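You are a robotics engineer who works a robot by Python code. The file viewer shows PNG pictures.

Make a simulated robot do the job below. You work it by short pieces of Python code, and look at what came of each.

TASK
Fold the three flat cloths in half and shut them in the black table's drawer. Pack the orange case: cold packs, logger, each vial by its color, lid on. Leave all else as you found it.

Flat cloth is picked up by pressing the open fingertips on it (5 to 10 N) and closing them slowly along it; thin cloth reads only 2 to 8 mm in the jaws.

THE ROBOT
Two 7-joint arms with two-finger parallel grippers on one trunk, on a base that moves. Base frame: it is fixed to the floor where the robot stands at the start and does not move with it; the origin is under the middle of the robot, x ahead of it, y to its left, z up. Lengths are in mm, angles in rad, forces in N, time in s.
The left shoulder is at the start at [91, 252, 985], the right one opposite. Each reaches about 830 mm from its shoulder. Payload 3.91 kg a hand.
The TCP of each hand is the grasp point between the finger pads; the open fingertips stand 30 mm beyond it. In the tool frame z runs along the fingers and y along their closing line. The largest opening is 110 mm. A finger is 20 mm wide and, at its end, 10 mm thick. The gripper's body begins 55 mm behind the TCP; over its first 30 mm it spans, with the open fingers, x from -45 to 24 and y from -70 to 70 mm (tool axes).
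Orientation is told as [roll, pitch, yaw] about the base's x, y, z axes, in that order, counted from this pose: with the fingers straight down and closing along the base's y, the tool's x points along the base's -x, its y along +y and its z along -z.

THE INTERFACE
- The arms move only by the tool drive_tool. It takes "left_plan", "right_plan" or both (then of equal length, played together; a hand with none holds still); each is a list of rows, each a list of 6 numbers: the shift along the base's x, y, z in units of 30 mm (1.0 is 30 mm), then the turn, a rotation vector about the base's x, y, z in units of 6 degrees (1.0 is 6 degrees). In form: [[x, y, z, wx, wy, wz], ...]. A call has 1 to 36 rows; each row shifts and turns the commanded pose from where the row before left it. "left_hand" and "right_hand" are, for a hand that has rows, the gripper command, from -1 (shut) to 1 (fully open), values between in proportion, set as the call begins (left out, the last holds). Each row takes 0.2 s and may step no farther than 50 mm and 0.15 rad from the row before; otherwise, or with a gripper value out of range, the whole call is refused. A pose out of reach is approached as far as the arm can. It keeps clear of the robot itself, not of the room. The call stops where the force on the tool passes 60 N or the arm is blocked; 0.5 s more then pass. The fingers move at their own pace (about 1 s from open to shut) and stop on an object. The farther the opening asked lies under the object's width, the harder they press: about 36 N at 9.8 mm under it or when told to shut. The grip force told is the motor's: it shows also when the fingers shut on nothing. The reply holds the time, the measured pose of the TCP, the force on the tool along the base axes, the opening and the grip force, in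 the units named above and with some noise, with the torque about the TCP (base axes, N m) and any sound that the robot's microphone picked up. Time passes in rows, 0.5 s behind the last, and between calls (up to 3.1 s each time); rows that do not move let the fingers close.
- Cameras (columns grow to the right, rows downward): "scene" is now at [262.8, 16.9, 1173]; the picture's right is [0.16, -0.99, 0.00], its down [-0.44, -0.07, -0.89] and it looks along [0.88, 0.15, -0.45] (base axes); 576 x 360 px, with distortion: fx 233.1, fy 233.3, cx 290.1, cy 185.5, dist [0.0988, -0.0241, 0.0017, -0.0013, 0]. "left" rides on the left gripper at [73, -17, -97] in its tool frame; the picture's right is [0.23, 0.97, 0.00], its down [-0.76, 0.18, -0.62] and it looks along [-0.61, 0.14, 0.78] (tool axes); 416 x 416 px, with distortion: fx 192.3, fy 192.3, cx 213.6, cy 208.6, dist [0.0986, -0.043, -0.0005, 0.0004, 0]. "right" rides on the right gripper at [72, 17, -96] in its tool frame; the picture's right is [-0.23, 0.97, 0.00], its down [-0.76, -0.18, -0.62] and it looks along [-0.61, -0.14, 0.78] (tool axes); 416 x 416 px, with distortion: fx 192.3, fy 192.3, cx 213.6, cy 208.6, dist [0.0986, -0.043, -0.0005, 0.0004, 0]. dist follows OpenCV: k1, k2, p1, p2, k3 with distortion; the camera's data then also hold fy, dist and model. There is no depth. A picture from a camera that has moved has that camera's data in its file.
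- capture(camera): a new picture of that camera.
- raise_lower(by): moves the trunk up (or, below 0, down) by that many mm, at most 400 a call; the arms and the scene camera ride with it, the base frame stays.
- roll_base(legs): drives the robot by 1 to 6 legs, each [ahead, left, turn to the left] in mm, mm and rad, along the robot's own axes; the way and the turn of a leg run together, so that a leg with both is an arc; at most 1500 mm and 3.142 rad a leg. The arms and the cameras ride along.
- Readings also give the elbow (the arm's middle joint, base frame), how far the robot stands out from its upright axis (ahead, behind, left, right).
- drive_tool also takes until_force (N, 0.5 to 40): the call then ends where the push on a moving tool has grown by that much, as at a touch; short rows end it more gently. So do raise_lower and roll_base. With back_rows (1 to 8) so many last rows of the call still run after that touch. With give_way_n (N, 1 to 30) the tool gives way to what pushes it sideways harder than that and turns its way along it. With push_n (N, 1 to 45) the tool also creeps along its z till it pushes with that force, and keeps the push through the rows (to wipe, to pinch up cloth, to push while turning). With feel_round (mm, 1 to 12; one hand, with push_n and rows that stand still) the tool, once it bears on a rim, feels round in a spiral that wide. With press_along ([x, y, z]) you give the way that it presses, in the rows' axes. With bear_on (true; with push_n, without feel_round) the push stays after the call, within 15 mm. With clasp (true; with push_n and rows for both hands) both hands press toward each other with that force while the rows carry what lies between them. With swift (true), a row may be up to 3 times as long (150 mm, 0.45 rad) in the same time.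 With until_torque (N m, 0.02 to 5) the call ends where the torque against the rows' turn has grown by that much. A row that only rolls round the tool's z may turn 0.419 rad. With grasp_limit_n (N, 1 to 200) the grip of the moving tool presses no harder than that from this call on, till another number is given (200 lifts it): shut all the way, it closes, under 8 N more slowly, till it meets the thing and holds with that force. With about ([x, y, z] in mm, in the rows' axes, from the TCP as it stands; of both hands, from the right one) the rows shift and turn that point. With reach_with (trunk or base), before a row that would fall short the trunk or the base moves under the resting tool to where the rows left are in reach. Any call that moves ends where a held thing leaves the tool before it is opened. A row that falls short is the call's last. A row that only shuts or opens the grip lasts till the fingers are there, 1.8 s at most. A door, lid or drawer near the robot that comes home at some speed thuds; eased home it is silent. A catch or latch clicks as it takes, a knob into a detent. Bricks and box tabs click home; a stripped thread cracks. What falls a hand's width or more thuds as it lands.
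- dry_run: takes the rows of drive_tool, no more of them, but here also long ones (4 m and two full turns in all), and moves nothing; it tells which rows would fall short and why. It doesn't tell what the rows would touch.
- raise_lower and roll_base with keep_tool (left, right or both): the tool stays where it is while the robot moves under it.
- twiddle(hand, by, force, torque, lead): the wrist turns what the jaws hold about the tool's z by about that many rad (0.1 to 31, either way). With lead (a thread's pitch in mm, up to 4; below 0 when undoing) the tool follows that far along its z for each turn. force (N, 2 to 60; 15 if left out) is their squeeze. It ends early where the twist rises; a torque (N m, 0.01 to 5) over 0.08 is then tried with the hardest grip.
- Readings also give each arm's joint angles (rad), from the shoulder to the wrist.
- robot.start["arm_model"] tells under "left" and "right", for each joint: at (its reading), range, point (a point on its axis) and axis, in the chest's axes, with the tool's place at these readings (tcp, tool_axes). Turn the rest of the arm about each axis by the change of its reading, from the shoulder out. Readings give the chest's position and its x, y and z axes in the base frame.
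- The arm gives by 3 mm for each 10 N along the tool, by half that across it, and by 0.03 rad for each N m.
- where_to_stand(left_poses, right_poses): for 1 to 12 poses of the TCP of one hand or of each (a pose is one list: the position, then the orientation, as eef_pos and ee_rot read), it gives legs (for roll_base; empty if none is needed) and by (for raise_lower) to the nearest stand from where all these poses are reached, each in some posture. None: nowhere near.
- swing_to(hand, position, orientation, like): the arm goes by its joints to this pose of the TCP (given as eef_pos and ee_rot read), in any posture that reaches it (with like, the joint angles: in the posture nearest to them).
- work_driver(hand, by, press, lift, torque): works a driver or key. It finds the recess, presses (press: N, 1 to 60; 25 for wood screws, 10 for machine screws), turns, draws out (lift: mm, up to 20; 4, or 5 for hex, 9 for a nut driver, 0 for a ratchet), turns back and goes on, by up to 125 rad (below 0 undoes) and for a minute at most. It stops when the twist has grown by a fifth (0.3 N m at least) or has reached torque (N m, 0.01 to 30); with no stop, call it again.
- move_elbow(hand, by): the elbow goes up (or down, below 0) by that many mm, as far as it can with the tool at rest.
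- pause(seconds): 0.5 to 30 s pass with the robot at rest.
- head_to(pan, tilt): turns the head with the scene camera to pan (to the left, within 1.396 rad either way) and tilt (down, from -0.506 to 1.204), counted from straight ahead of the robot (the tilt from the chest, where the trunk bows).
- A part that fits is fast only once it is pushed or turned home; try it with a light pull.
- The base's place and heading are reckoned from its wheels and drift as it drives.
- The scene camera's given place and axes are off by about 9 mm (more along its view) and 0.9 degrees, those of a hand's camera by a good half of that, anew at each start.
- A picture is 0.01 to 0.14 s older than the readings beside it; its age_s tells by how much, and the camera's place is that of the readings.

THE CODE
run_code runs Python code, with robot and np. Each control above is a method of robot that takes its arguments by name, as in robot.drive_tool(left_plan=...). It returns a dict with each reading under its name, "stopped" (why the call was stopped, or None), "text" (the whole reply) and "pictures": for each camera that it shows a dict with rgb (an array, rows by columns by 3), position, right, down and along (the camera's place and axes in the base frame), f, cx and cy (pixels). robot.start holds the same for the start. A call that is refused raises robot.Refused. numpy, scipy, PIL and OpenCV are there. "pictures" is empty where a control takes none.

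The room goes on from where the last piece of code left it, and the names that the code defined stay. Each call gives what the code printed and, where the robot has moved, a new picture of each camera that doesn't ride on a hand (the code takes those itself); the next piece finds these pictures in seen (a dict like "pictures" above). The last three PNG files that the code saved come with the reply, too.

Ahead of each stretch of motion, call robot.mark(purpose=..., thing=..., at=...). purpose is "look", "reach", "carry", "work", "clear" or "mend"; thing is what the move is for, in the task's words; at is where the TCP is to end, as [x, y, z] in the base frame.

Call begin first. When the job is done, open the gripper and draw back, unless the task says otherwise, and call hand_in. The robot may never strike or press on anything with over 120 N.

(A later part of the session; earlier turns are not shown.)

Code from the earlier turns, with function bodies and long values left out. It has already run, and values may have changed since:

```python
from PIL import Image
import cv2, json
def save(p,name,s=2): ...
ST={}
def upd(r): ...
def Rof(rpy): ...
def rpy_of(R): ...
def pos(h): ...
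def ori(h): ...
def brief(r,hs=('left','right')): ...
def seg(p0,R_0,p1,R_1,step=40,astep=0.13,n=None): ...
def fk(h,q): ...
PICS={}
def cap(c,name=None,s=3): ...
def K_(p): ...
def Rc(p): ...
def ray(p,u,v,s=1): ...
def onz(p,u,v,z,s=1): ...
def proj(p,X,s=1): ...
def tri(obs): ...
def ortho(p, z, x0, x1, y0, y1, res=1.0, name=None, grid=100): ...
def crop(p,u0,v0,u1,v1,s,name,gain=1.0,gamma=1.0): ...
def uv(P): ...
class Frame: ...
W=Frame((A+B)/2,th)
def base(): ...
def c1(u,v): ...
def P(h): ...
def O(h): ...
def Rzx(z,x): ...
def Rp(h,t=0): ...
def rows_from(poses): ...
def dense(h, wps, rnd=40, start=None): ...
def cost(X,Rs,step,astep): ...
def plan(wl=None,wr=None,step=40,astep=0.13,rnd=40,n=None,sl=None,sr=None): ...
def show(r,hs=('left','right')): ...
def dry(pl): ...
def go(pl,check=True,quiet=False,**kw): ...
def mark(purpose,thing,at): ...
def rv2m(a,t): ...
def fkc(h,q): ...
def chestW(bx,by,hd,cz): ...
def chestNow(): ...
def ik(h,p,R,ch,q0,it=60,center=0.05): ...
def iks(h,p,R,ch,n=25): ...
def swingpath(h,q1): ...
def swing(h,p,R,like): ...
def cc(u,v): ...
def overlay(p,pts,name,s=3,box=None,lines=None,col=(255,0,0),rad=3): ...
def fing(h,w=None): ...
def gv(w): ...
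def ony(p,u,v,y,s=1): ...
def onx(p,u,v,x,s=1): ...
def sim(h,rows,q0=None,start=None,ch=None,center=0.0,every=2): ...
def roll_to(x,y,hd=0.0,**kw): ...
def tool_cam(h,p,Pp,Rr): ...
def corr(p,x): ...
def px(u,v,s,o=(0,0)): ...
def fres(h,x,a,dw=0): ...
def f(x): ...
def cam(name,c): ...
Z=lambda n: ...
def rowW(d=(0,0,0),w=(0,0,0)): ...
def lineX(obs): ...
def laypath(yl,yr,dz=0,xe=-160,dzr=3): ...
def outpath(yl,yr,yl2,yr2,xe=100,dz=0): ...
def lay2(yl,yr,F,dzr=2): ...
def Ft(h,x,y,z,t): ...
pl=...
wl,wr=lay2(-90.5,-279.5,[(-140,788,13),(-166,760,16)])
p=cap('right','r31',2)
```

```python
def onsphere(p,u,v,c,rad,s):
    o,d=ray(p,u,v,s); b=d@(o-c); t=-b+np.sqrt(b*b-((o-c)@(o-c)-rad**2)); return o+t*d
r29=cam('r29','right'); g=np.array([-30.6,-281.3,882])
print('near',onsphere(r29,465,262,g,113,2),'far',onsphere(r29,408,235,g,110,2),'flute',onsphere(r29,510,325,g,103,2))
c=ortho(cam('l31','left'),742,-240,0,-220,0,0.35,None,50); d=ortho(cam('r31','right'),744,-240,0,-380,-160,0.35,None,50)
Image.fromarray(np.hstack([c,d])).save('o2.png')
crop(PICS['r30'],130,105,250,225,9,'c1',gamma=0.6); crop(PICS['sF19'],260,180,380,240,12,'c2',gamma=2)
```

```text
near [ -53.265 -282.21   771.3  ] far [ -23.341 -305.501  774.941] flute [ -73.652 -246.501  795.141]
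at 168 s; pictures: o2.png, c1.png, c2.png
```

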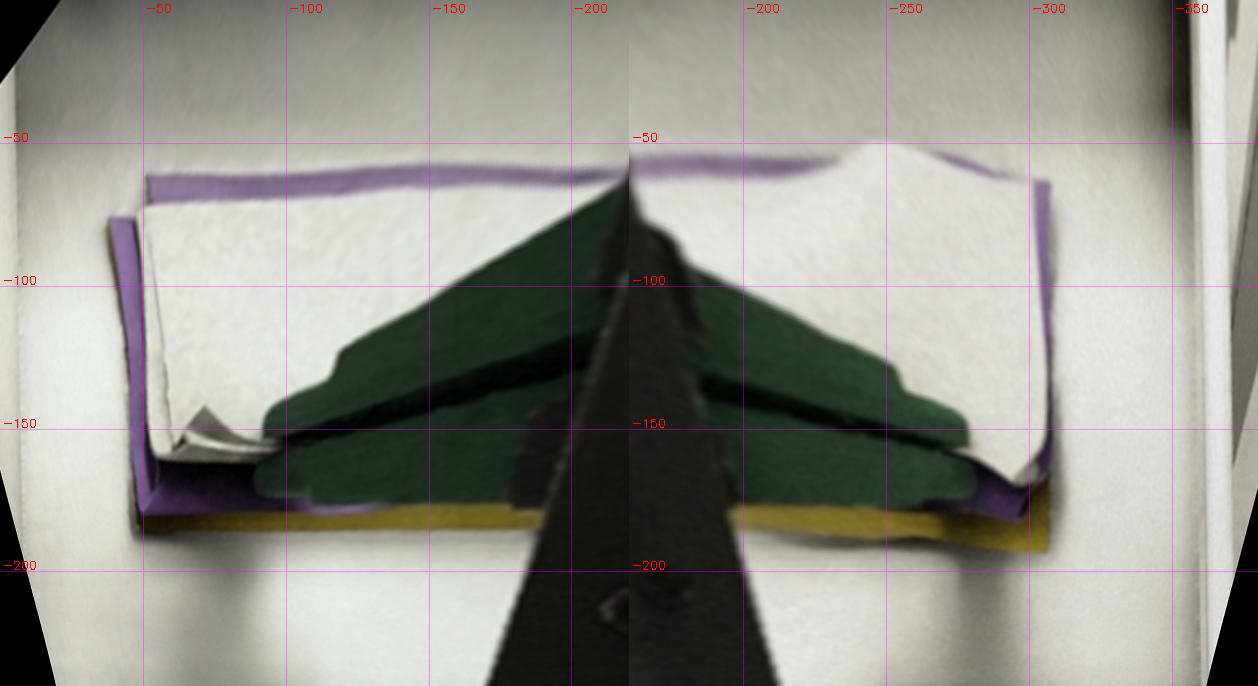

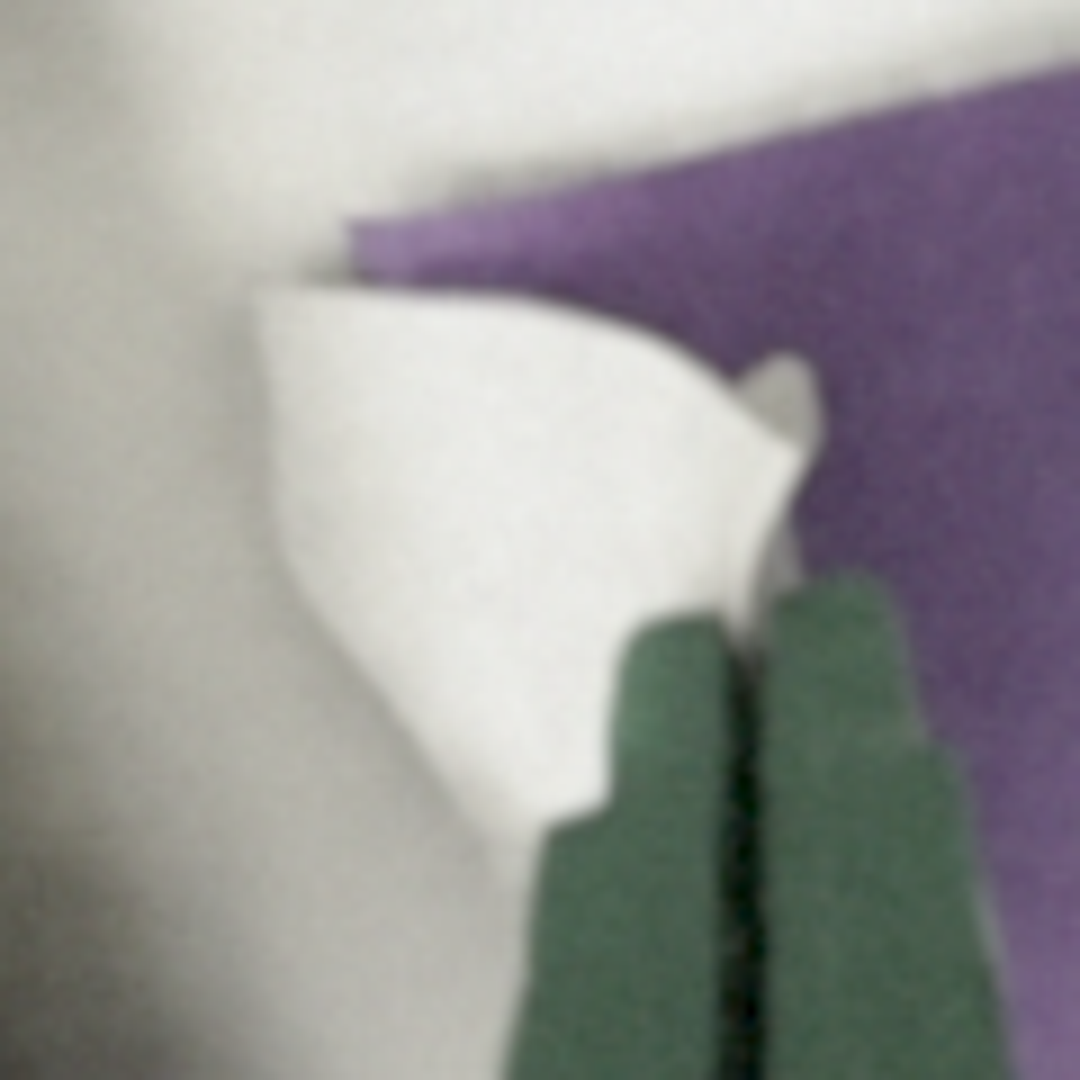

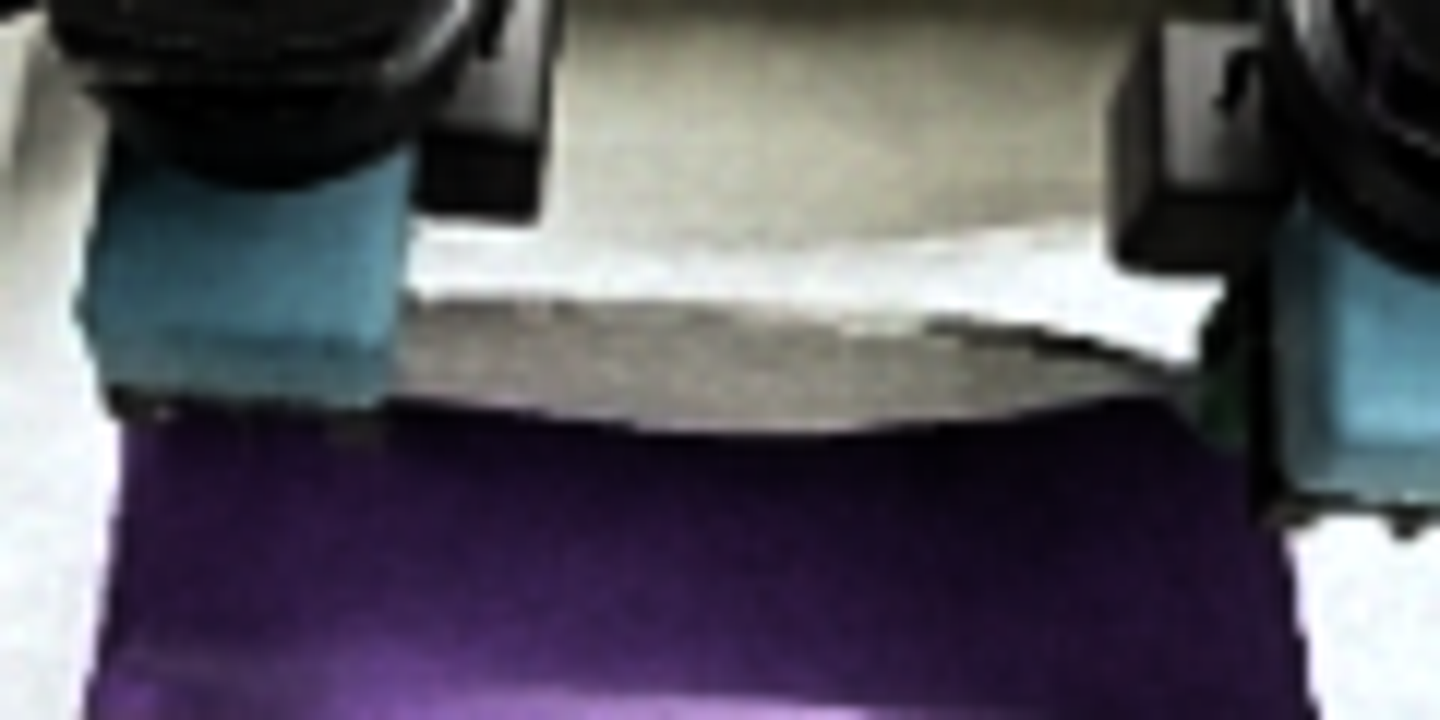

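```python
mark('clear','white cloth',P('right'))
go({'left_plan':[rowW([-4,0,-3])],'right_plan':[rowW([-4,0,-3])]},check=False,quiet=True)
go({'left_plan':Z(1),'right_plan':Z(1)},check=False,left_hand=gv(50),right_hand=gv(50))
cap('left','l32',2); cap('right','r32',2);
c=ortho(cam('l32','left'),742,-240,0,-220,0,0.35,None,50); d=ortho(cam('r32','right'),744,-240,0,-380,-160,0.35,None,50)
Image.fromarray(np.hstack([c,d])).save('o2.png')
```

```text
t 169.8 stopped: None base [-589. -148.] 0.0
  left [-177.5  -89.7  786. ] z [ 0.275 -0.005 -0.961] x [ 0.002  1.    -0.005] F [-0.6 -0.2  0. ] T [ 0.03 -0.06  0.01] w 49.8 g 0.0 elb [-229.  211. 1038.]
  right [-178.1 -279.8  787.3] z [ 0.281  0.001 -0.96 ] x [-0.004 -1.    -0.002] F [0.2 0.  0. ] T [-0.    0.02  0.  ] w 50.4 g 0.0 elb [-267. -581. 1030.]
  > left joints allow a turn about the tool's z of: [3.665, -4.014]
  > right joints allow a turn about the tool's z of: [4.363, -3.491]
at 170 s; pictures: scene, l32.png, r32.png, o2.png
```

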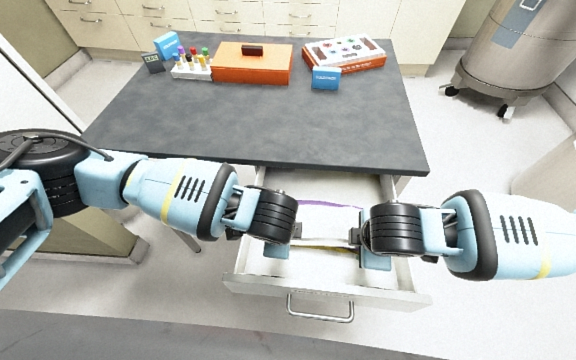

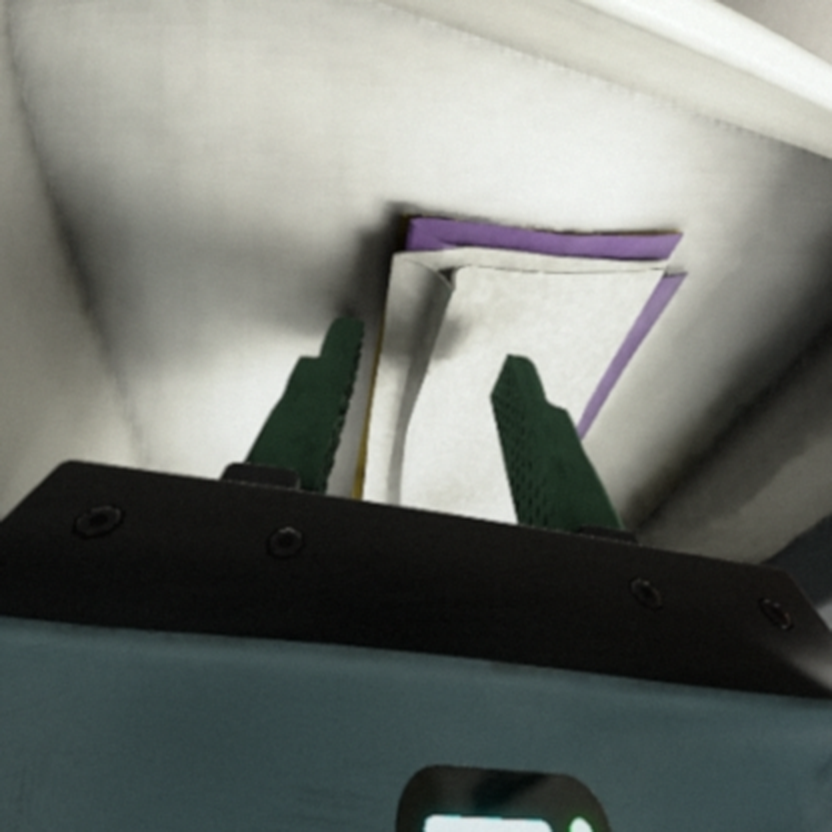

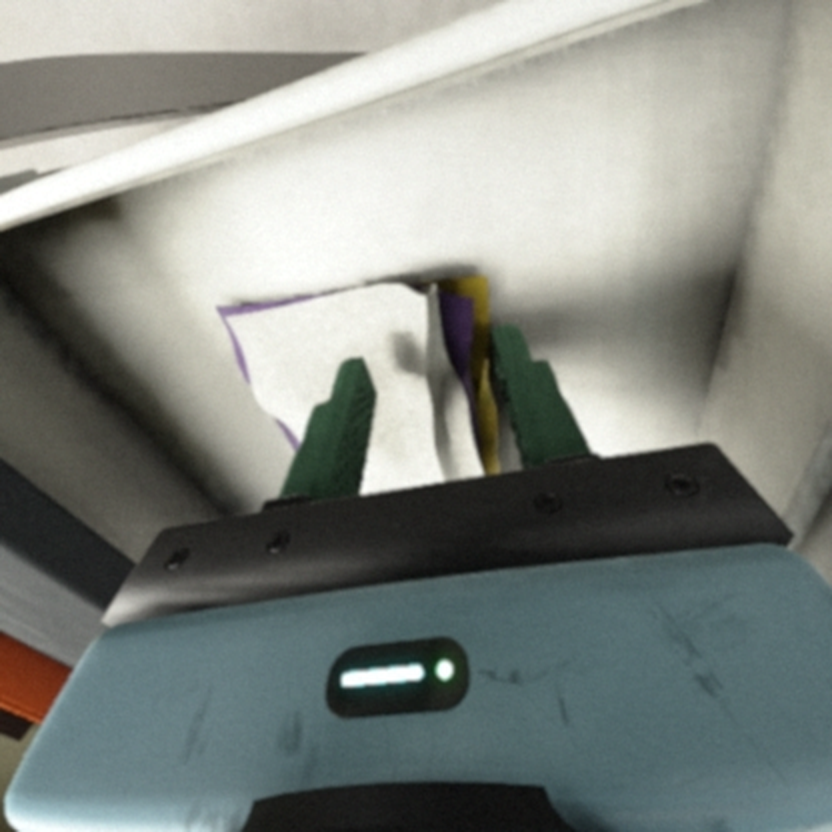

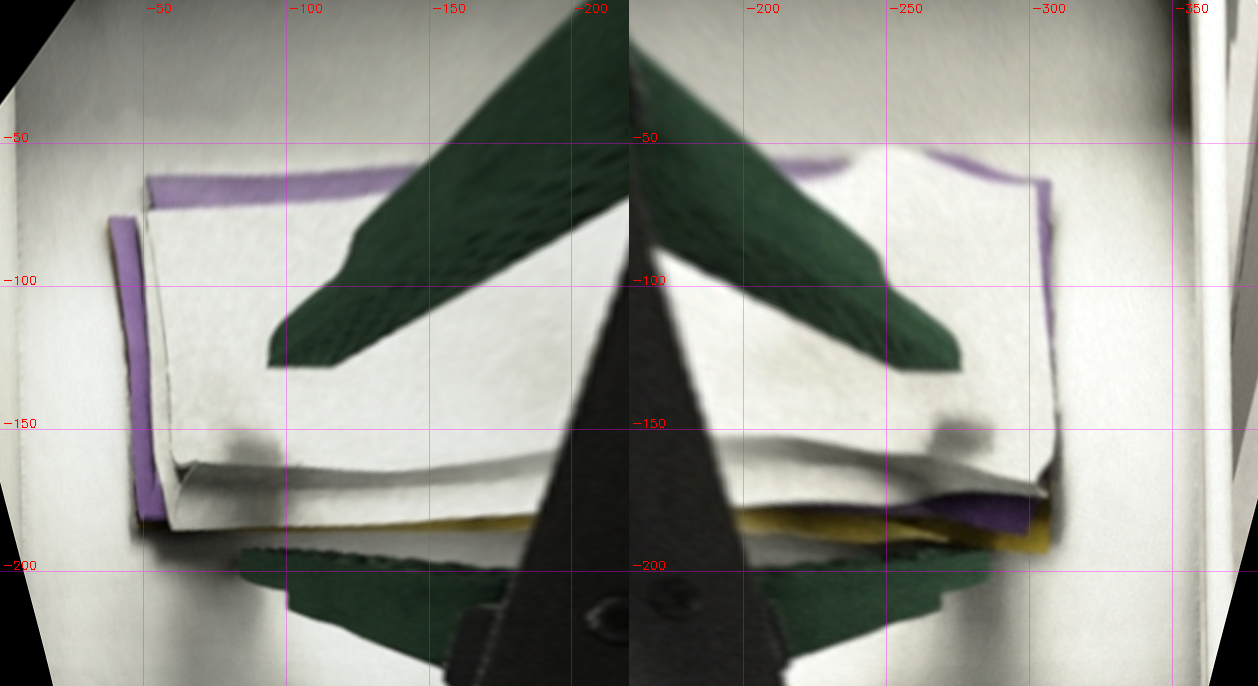

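```python
wl=[Ft('left',-176,-90,810,14),Ft('left',-215,-105,852,10),Ft('left',-325,-140,848,8)]
wr=[Ft('right',-176,-280,812,14),Ft('right',-170,-310,880,8),Ft('right',-130,-400,985,0)]
pl=plan(wl,wr,step=32); t=dry(pl); print(len(pl['left_plan']),t)
if 'every row' in t:
    mark('reach',"black table's drawer front",wl[-1][0])
    go(pl,check=False)
    cap('left','l33',2); cap('right','r33',2); cap('scene','sF20');
```

```text
9 every row is in reach
t 172.1 stopped: None base [-589. -148.] 0.0
  left [-330.1 -140.   877.8] z [ 0.144  0.001 -0.99 ] x [-0.004  1.    -0.   ] F [-0.7 -0.2 -0.4] T [ 0.03 -0.11  0.01] w 49.8 g 0.0 elb [-205.  127. 1050.]
  right [-130.6 -400.3 1015.1] z [-0.     0.002 -1.   ] x [ 0.001 -1.    -0.002] F [0.  0.  0.2] T [0. 0. 0.] w 50.4 g 0.0 elb [-304. -650. 1149.]
  > left joints allow a turn about the tool's z of: [3.84, -2.443]
  > right joints allow a turn about the tool's z of: [3.491, -2.443]
at 172 s; pictures: scene, l33.png, r33.png, sF20.png
```

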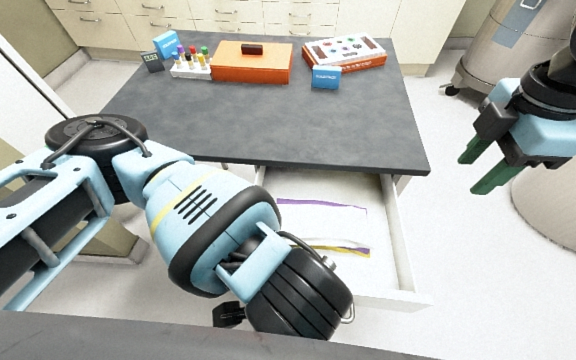

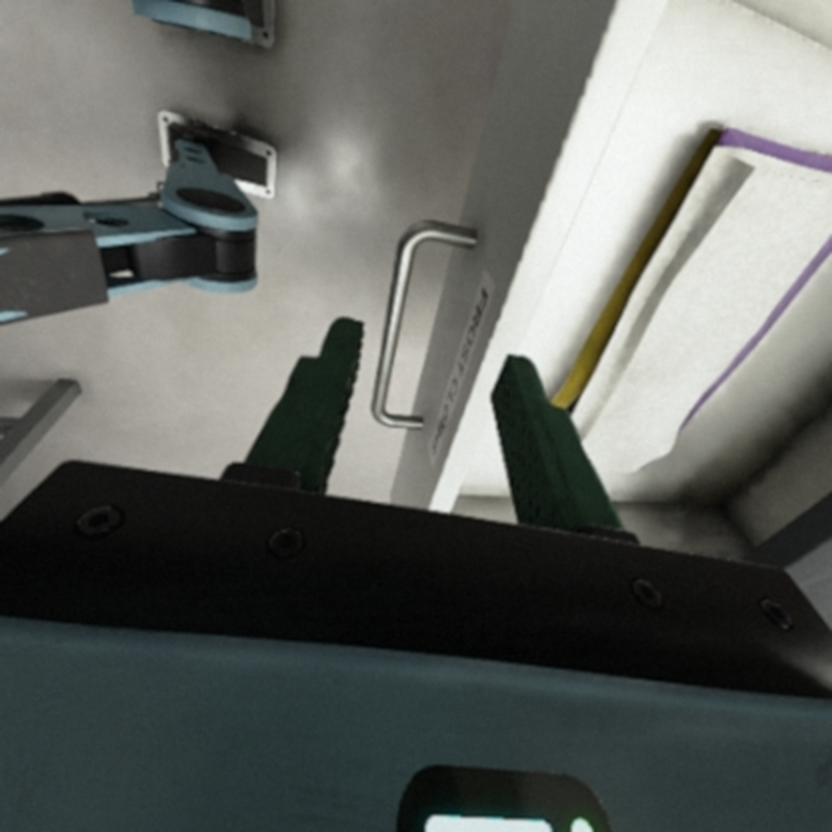

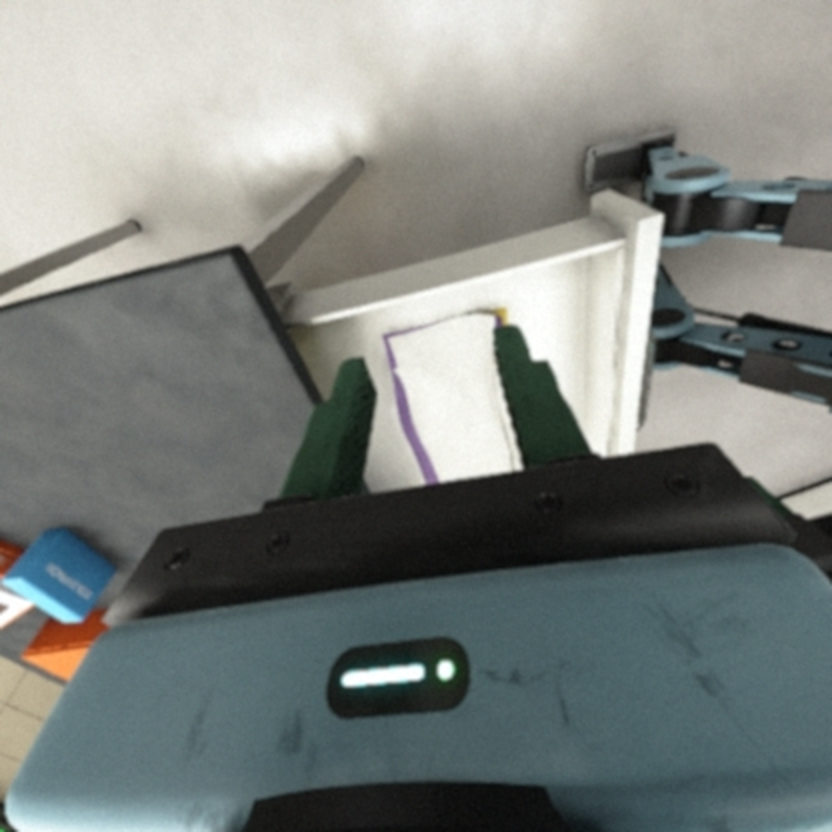

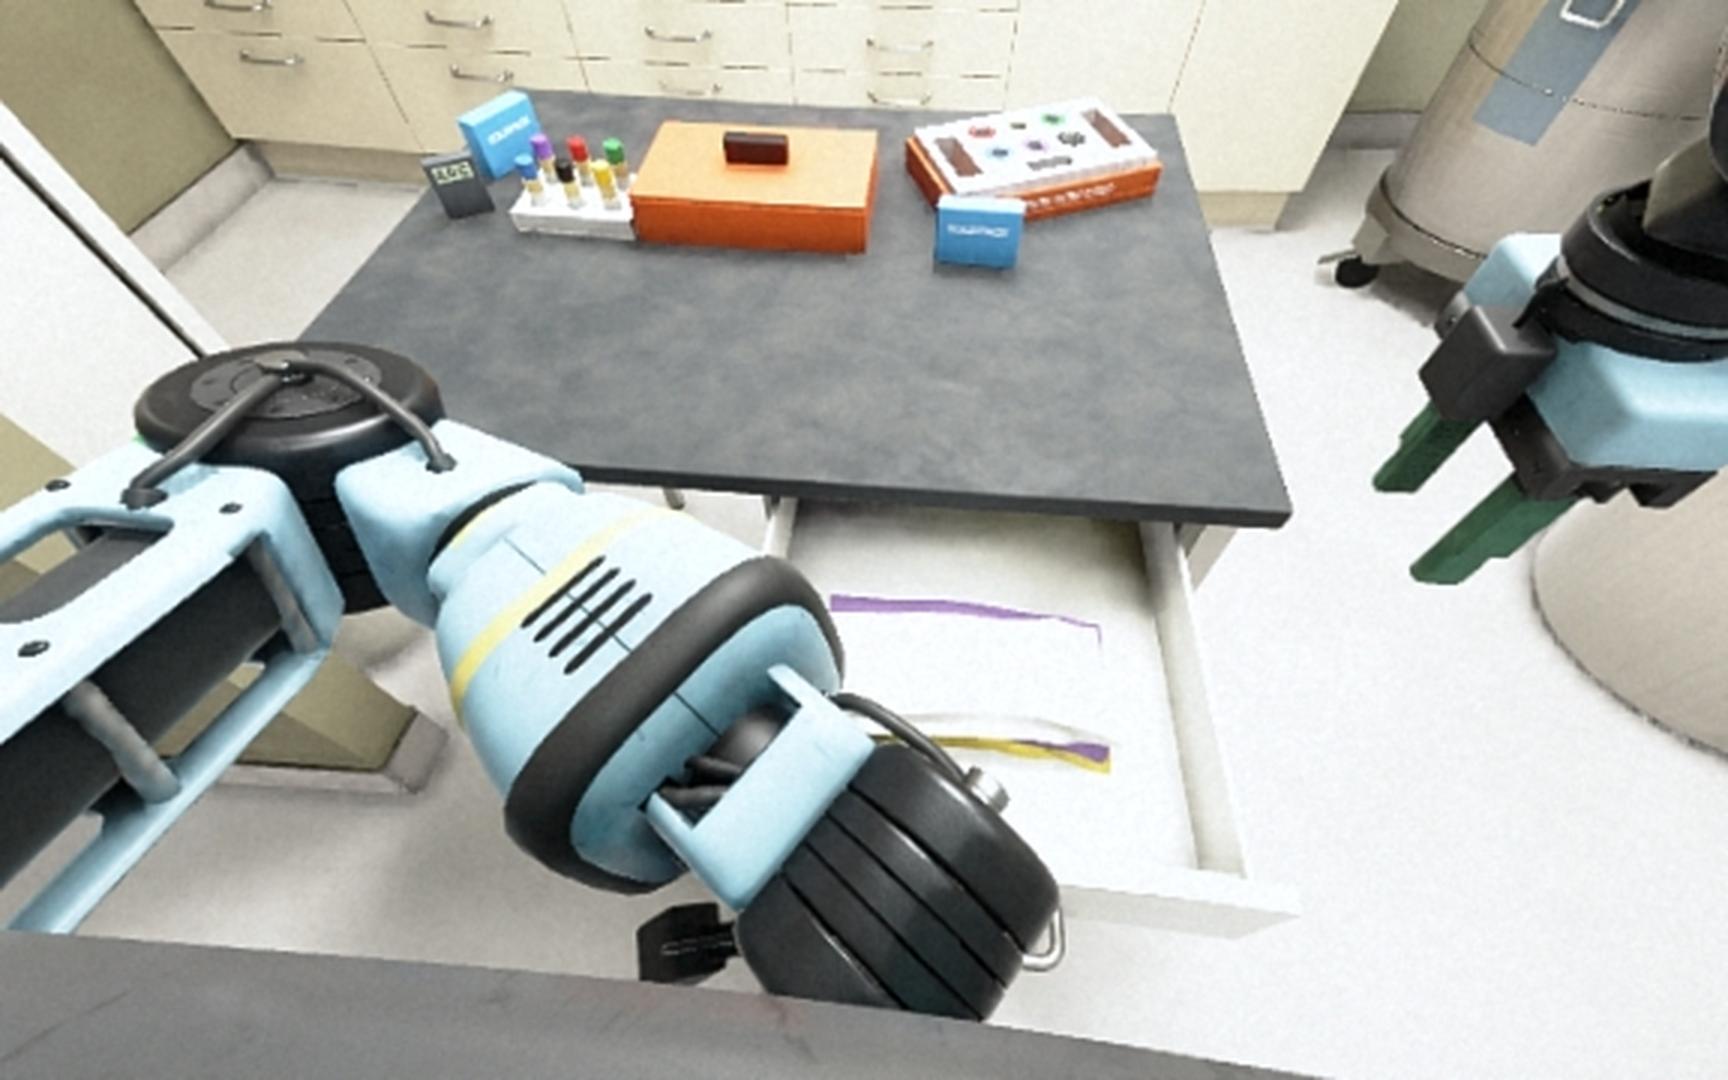

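```python
l33=cam('l33','left'); print(onz(l33,600,40,816,2),onz(l33,520,260,816,2),onz(l33,435,500,816,2))
pl0=plan([Ft('left',-328,-140,825,11),Ft('left',-322,-140,793,15)],step=14)
go(pl0,left_hand=-0.97)
mark('work',"black table's drawer",Ft('left',-20,-140,792,40)[0])
pl=plan([Ft('left',-300,-140,793,17),Ft('left',-170,-140,792,33),Ft('left',-45,-140,791,40)],step=18); print(len(pl['left_plan']))
go(pl); cap('left','l34',2);
```

```text
[-293.641  -47.85   816.   ] [-292.476 -108.849  816.   ] [-288.75  -258.427  816.   ]
t 173.5 stopped: None base [-589. -148.] 0.0
  left [-329.1 -140.2  821.5] z [ 0.254  0.008 -0.967] x [0.003 1.    0.009] F [-0.2  0.6 -0.3] T [-0.07 -0.02 -0.02] w 0.0 g 28.1 elb [-212.  118. 1029.]
  > left joints allow a turn about the tool's z of: [3.142, -2.618]
15
t 176.9 stopped: None base [-589. -148.] 0.0
  left [ -65.6 -139.   813.8] z [ 0.639 -0.    -0.769] x [-0.002  1.    -0.002] F [-2.9  2.6 -1.9] T [0.02 0.06 0.07] w 0.0 g 28.5 elb [-202.  146. 1076.]
  > left joints allow a turn about the tool's z of: [3.84, -4.014]
at 177 s; pictures: scene, l34.png
```

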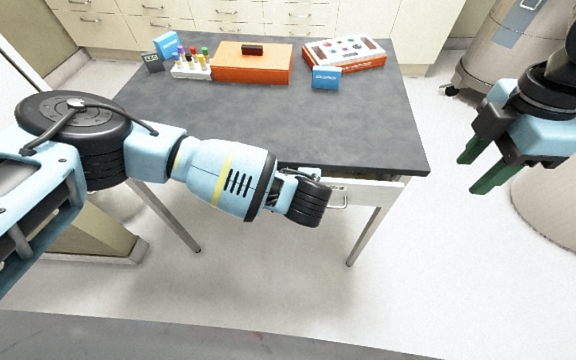

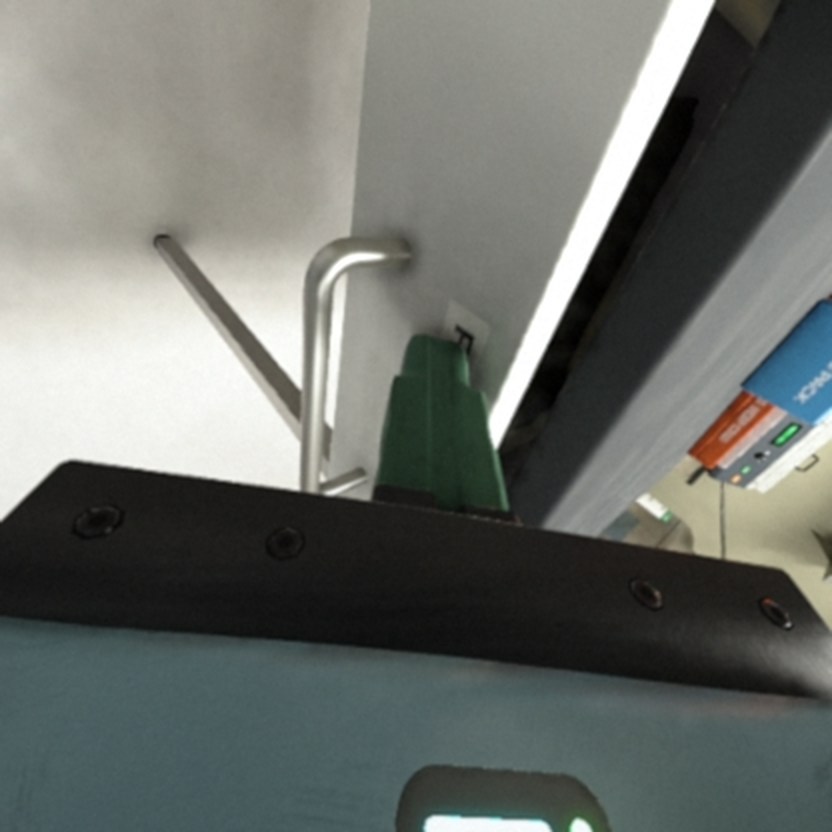

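```python
r=go(plan([(P('left')+[48,0,0],None)],step=4),check=False,until_force=10)
cap('left','l35',2);
```

```text
t 179.8 stopped: stopped in row 12 (left hand): the force on the tool changed by as much as was asked; the commanded pose now lies on the row's line, as far along as the tool got base [-589. -148.] 0.0
  left [ -31.9 -141.1  814. ] z [ 0.635 -0.006 -0.772] x [ 0.     1.    -0.007] F [-3.7  1.4 -0.1] T [0.   0.05 0.03] w 0.0 g 27.7 elb [-201.  142. 1076.]
  > left joints allow a turn about the tool's z of: [3.665, -4.014]
  > heard: click
  > stopped in row 12 (left hand): the force on the tool changed by as much as was asked; the commanded pose now lies on the row's line, as far along as the tool got
at 180 s; pictures: scene, l35.png
```

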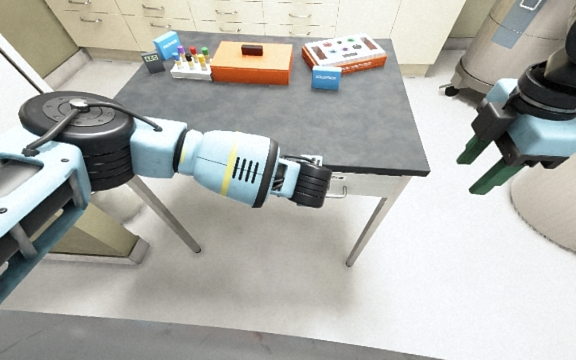

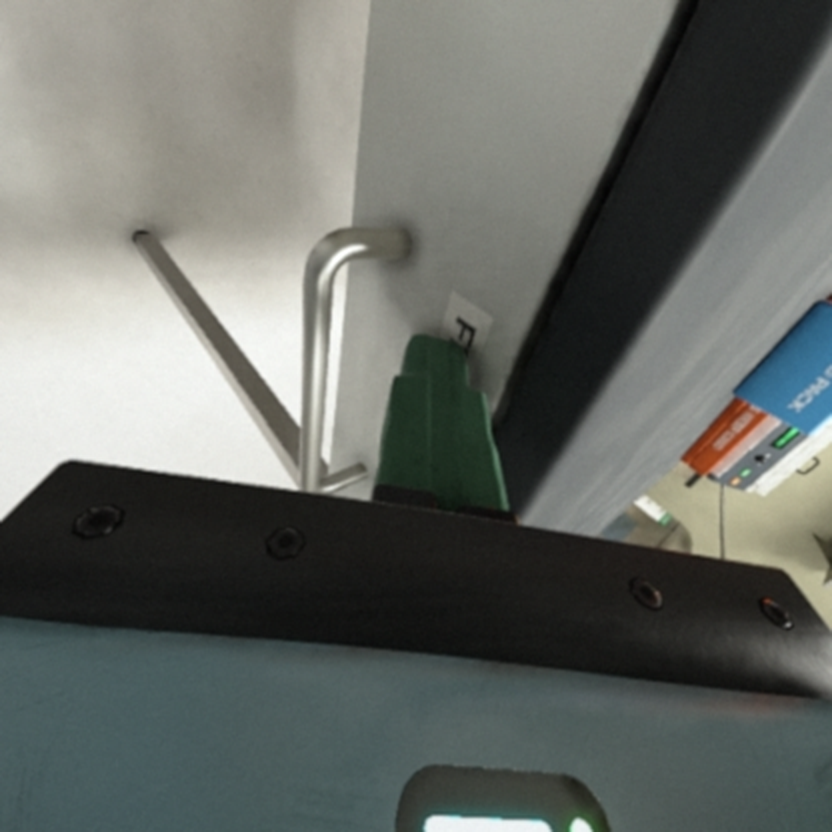

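```python
mark('clear',"black table's drawer",[-130,100,1015])
wl=[Ft('left',-60,-138,815,38),Ft('left',-110,-60,900,18),Ft('left',-130,100,985,0)]
go(plan(wl,step=35),left_hand=gv(50))
cap('scene','sF21'); s=cam('sF21','scene'); s1=W.cam(PICS['sF1'])
def front(p):
    ys=np.arange(60,-480,-0.6); zs=np.arange(880,680,-0.6); Y,Zz=np.meshgrid(ys,zs)
    uv=proj(p,np.c_[np.zeros(Y.size),Y.ravel(),Zz.ravel()]).astype(np.float32)
    return cv2.remap(p['rgb'],uv[:,0].reshape(Y.shape),uv[:,1].reshape(Y.shape),cv2.INTER_CUBIC)
Image.fromarray(np.vstack([front(s1),front(s)])).save('c1.png'); print(ST['stands out'])
```

```text
t 182.5 stopped: None base [-589. -148.] 0.0
  left [-129.3  100.7 1015.1] z [ 0.012 -0.    -1.   ] x [0.005 1.    0.   ] F [-0.3  0.3 -0.1] T [-0.03 -0.04  0.  ] w 50.2 g 0.0 elb [-309.  352. 1181.]
  > left joints allow a turn about the tool's z of: [2.443, -3.491]
[520.0, 290.0, 570.0, 570.0]
at 182 s; pictures: scene, sF21.png, c1.png
```

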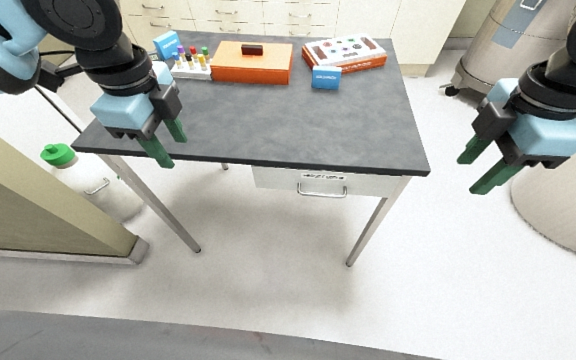

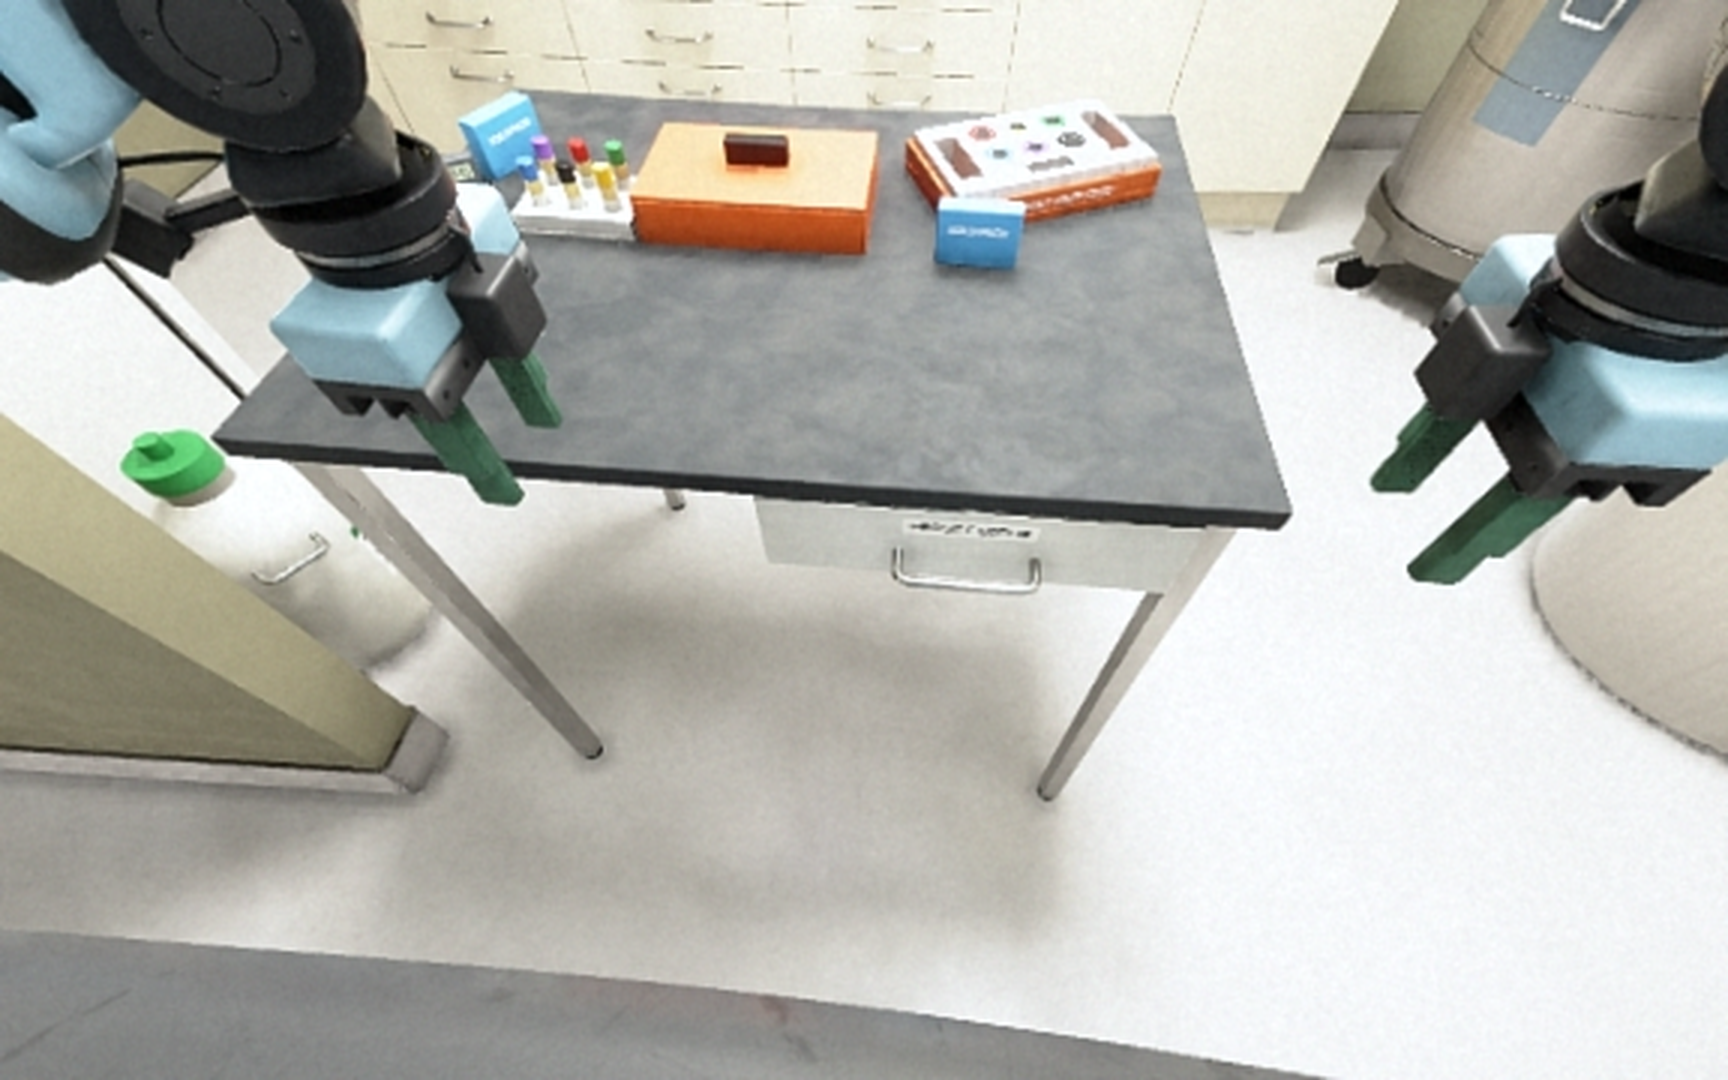

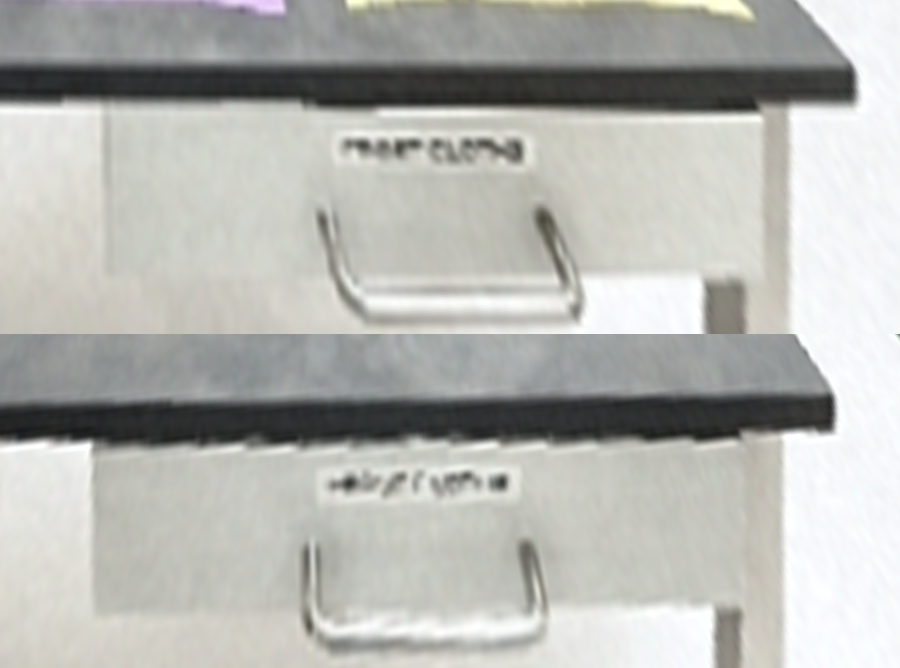

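```python
robot.mark(purpose='reach',thing='cold packs and orange case',at=[600,400,1015])
r=upd(robot.roll_base(legs=[[205,-292,0],[0,-597,1.571],[0,-680,0]])); brief(r)
cap('scene','sW2'); s=PICS['sW2']; b=ST['robot x, y, heading']; print(b)
```

```text
t 197.0 stopped: None
  left [553.1, 513.5, 1015.0] [0.012, 0.002, -2.892] F [0.6, 0.3, 0.1] T [-0.03, 0.08, -0.01] w 50.2 g 0.1 elb [751.1, 750.0, 1181.0]
  right [68.4, 387.6, 1014.9] [0.005, 0.0, 0.257] F [-0.2, -0.1, 0.4] T [0.0, -0.02, 0.01] w 50.4 g 0.0 elb [-217.0, 491.9, 1150.1]
  > cut short: leg 2
[194.8, 894.5, -1.321]
at 197 s; pictures: scene, sW2.png
```

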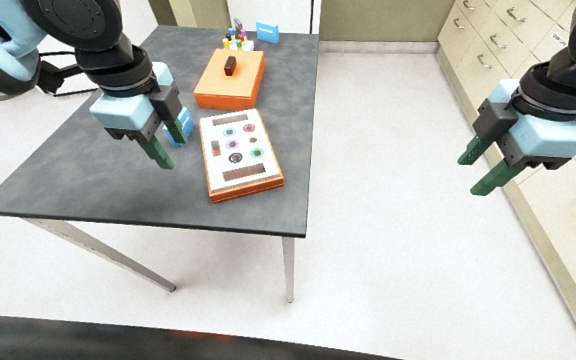

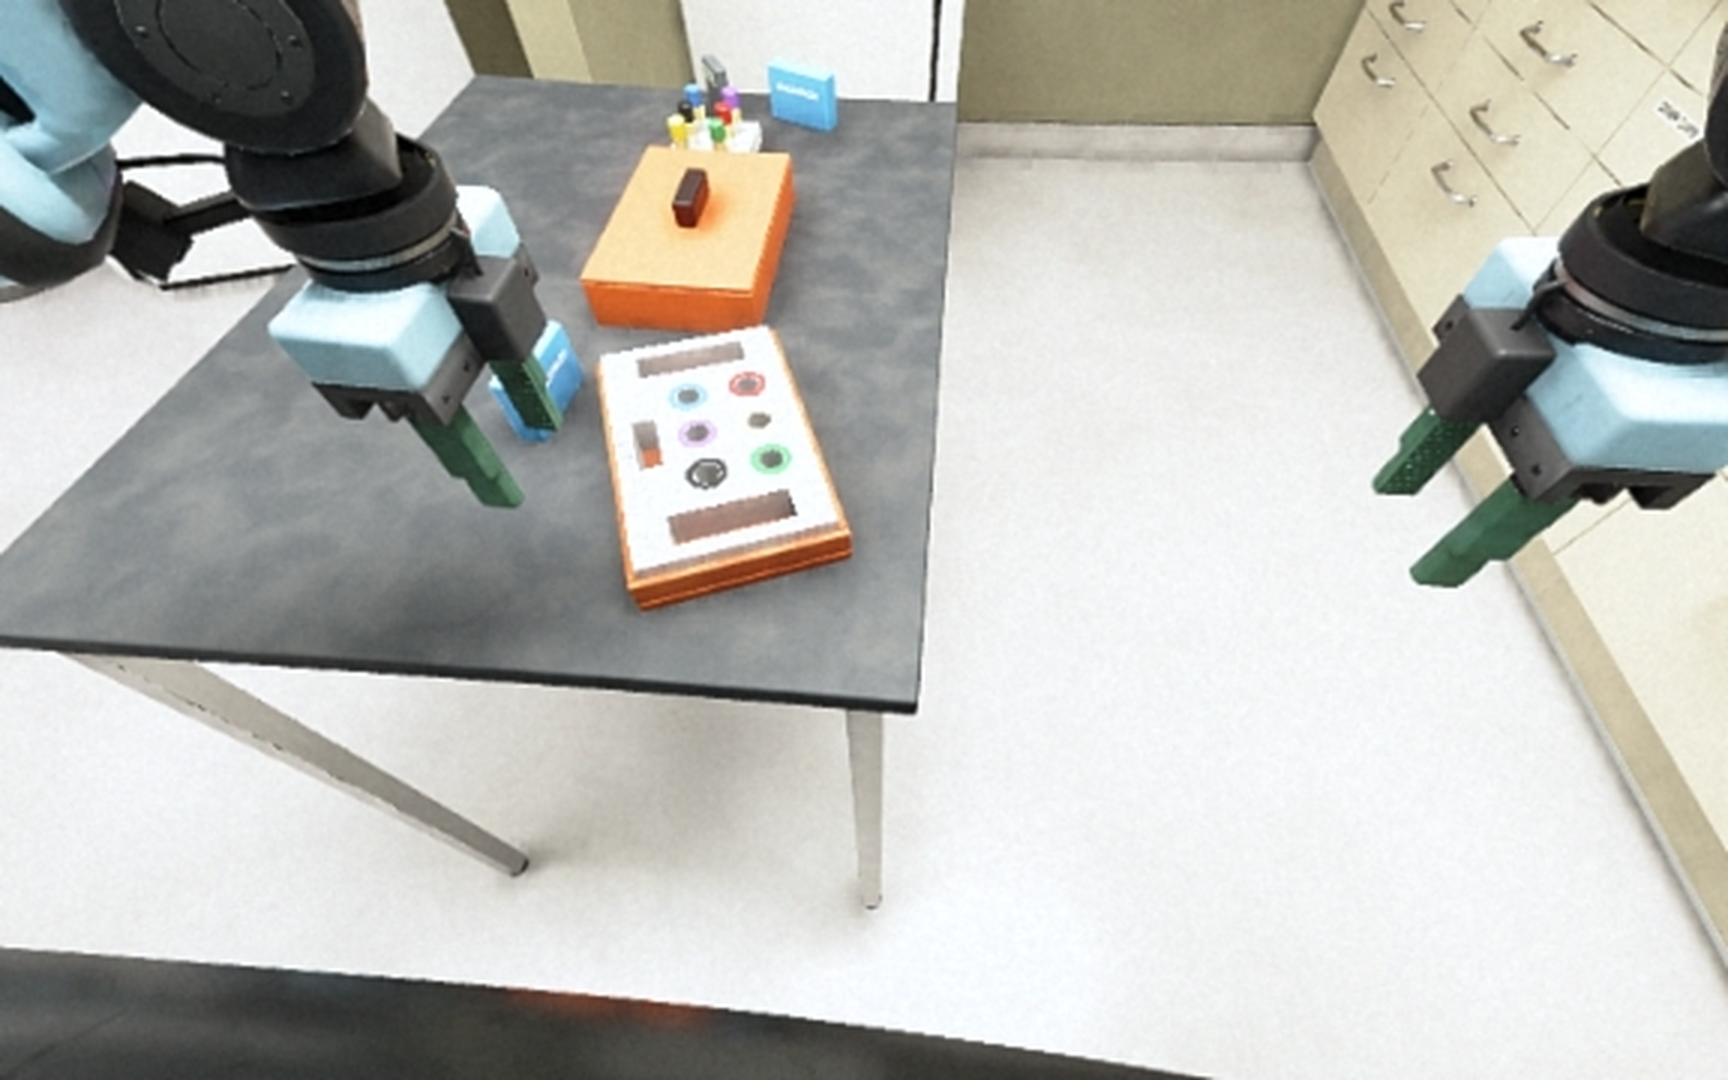

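```python
s=PICS['sW2']
A=onz(s,918,702,847,3); B=onz(s,957,102,847,3); Cc=onz(s,476,76,847,3); Dd=onz(s,5,632,847,3)
print(A,B,Cc,np.linalg.norm(A-B),np.linalg.norm(B-Cc))
yv=A-B; xv=Dd-A; th=(np.arctan2(yv[1],yv[0])-np.pi/2); th2=np.arctan2(xv[1],xv[0]); print(th,th2)
WF=W
W=Frame(A-450*yv/np.linalg.norm(yv),(th+th2)/2); print(base())
q=W.cam(s)
for n,u,v,z in [('green',771,458,892),('black',706,473,892),('red',746,383,892),('blue',687,396,892),('slotR',690,360,892),('slotL',732,516,892),('logslot',648,443,892),('knob',691,178,920),('pack2',803,68,907),('logger',712,60,907),('vial y',678,120,915),('vial p',731,92,915)]:
    print(n,onz(q,u,v,z,3))
ch=chestW(-285,165,0,1150)
def Ry(a): return Rzx([0,0,-1],[np.cos(np.radians(a)),np.sin(np.radians(a)),0])
q0=np.array(ST['right_joint angles'])
for n,p,a in [('logger',[310,-385,915],-150),('logger up',[310,-385,1000],-150),('pack2',[185,-370,915],-214),('slotR',[200,165,915],-158),('black',[205,305,915],-120),('black up',[205,305,1000],-120),('green',[150,290,1000],-120),('lid',[170,255,1020],-68),('red',[180,195,1000],-120)]:
    q_,e,m,el=ik('right',p,Ry(a),ch,q0,it=40,center=0.0); print(n,q_.round(2),round(e,1),round(m,2),el.round(0))
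```

```text
[290.322 514.561 847.   ] [ 518.991 -353.104  847.   ] [1160.794 -168.12   847.   ] 897.2915944433996 667.9293572526415
0.257685838613154 0.256832607943951
(array([  4.097, 841.739]), np.float64(-1.5782592232785524))
green [127.052 277.998 892.   ]
black [173.332 298.578 892.   ]
red [163.254 194.706 892.   ]
blue [208.387 215.928 892.   ]
slotR [216.763 171.05  892.   ]
slotL [144.917 338.073 892.   ]
logslot [225.237 272.246 892.   ]
knob [267.1   -70.775 920.   ]
pack2 [ 197.902 -370.824  907.   ]
logger [ 315.266 -377.804  907.   ]
vial y [ 313.332 -199.886  915.   ]
vial p [ 268.673 -275.451  915.   ]
logger [ 1.9   0.88 -1.47  0.78  1.51 -1.53 -0.62] 0.0 0.48 [   8. -325. 1119.]
logger up [ 2.04  0.88 -1.45  0.77  1.48 -1.69 -0.63] 0.0 0.31 [  10. -323. 1155.]
pack2 [ 1.86  1.34 -1.51  1.54  1.54 -1.5   0.8 ] 0.0 0.51 [-121. -404. 1129.]
slotR [ 1.9   0.21 -1.55  1.56  1.47 -1.57  0.97] 0.0 0.44 [ 104. -128. 1109.]
black [ 1.92 -0.23 -1.56  1.05  1.48 -1.55  0.24] 0.0 0.17 [  90.   19. 1114.]
black up [ 2.07 -0.24 -1.5   1.04  1.6  -1.65  0.24] 0.0 0.17 [  90.   20. 1165.]
green [ 2.07 -0.13 -1.5   1.36  1.62 -1.65  0.45] 0.0 0.27 [  99.  -13. 1165.]
lid [ 2.08 -0.04 -1.46  1.4   1.63 -1.69 -0.5 ] 0.0 0.32 [ 104.  -44. 1171.]
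red [ 2.05  0.14 -1.49  1.56  1.62 -1.66  0.38] 0.0 0.35 [ 107. -103. 1161.]
at 197 s; pictures: none, as the robot has not moved
```

```python
mark('reach','cold packs and orange case',[175,413,1015])
r=upd(robot.roll_base(legs=[[0,-616,1.578],[105,-280,0]])); show(r)
r=upd(robot.head_to(pan=-0.2,tilt=0.9))
cap('scene','sV1'); cap('left','l40',2); cap('right','r40',2);
```

```text
t 205.6 stopped: None base [-299.  167.] -0.035
  left [ 175.2  400.4 1014.8] z [ 0.012  0.002 -1.   ] x [0.037 0.999 0.002] F [-0.1  0.5  0. ] T [-0.04  0.   -0.01] w 50.2 g 0.1 elb [   4.  657. 1181.]
  right [ 158.1 -100.  1015. ] z [-0.005  0.    -1.   ] x [-0.032 -0.999  0.   ] F [ 0.2 -0.1  0. ] T [0.01 0.02 0.  ] w 50.4 g 0.1 elb [ -23. -344. 1150.]
  > cut short: leg 1
at 207 s; pictures: scene, sV1.png, l40.png, r40.png
```

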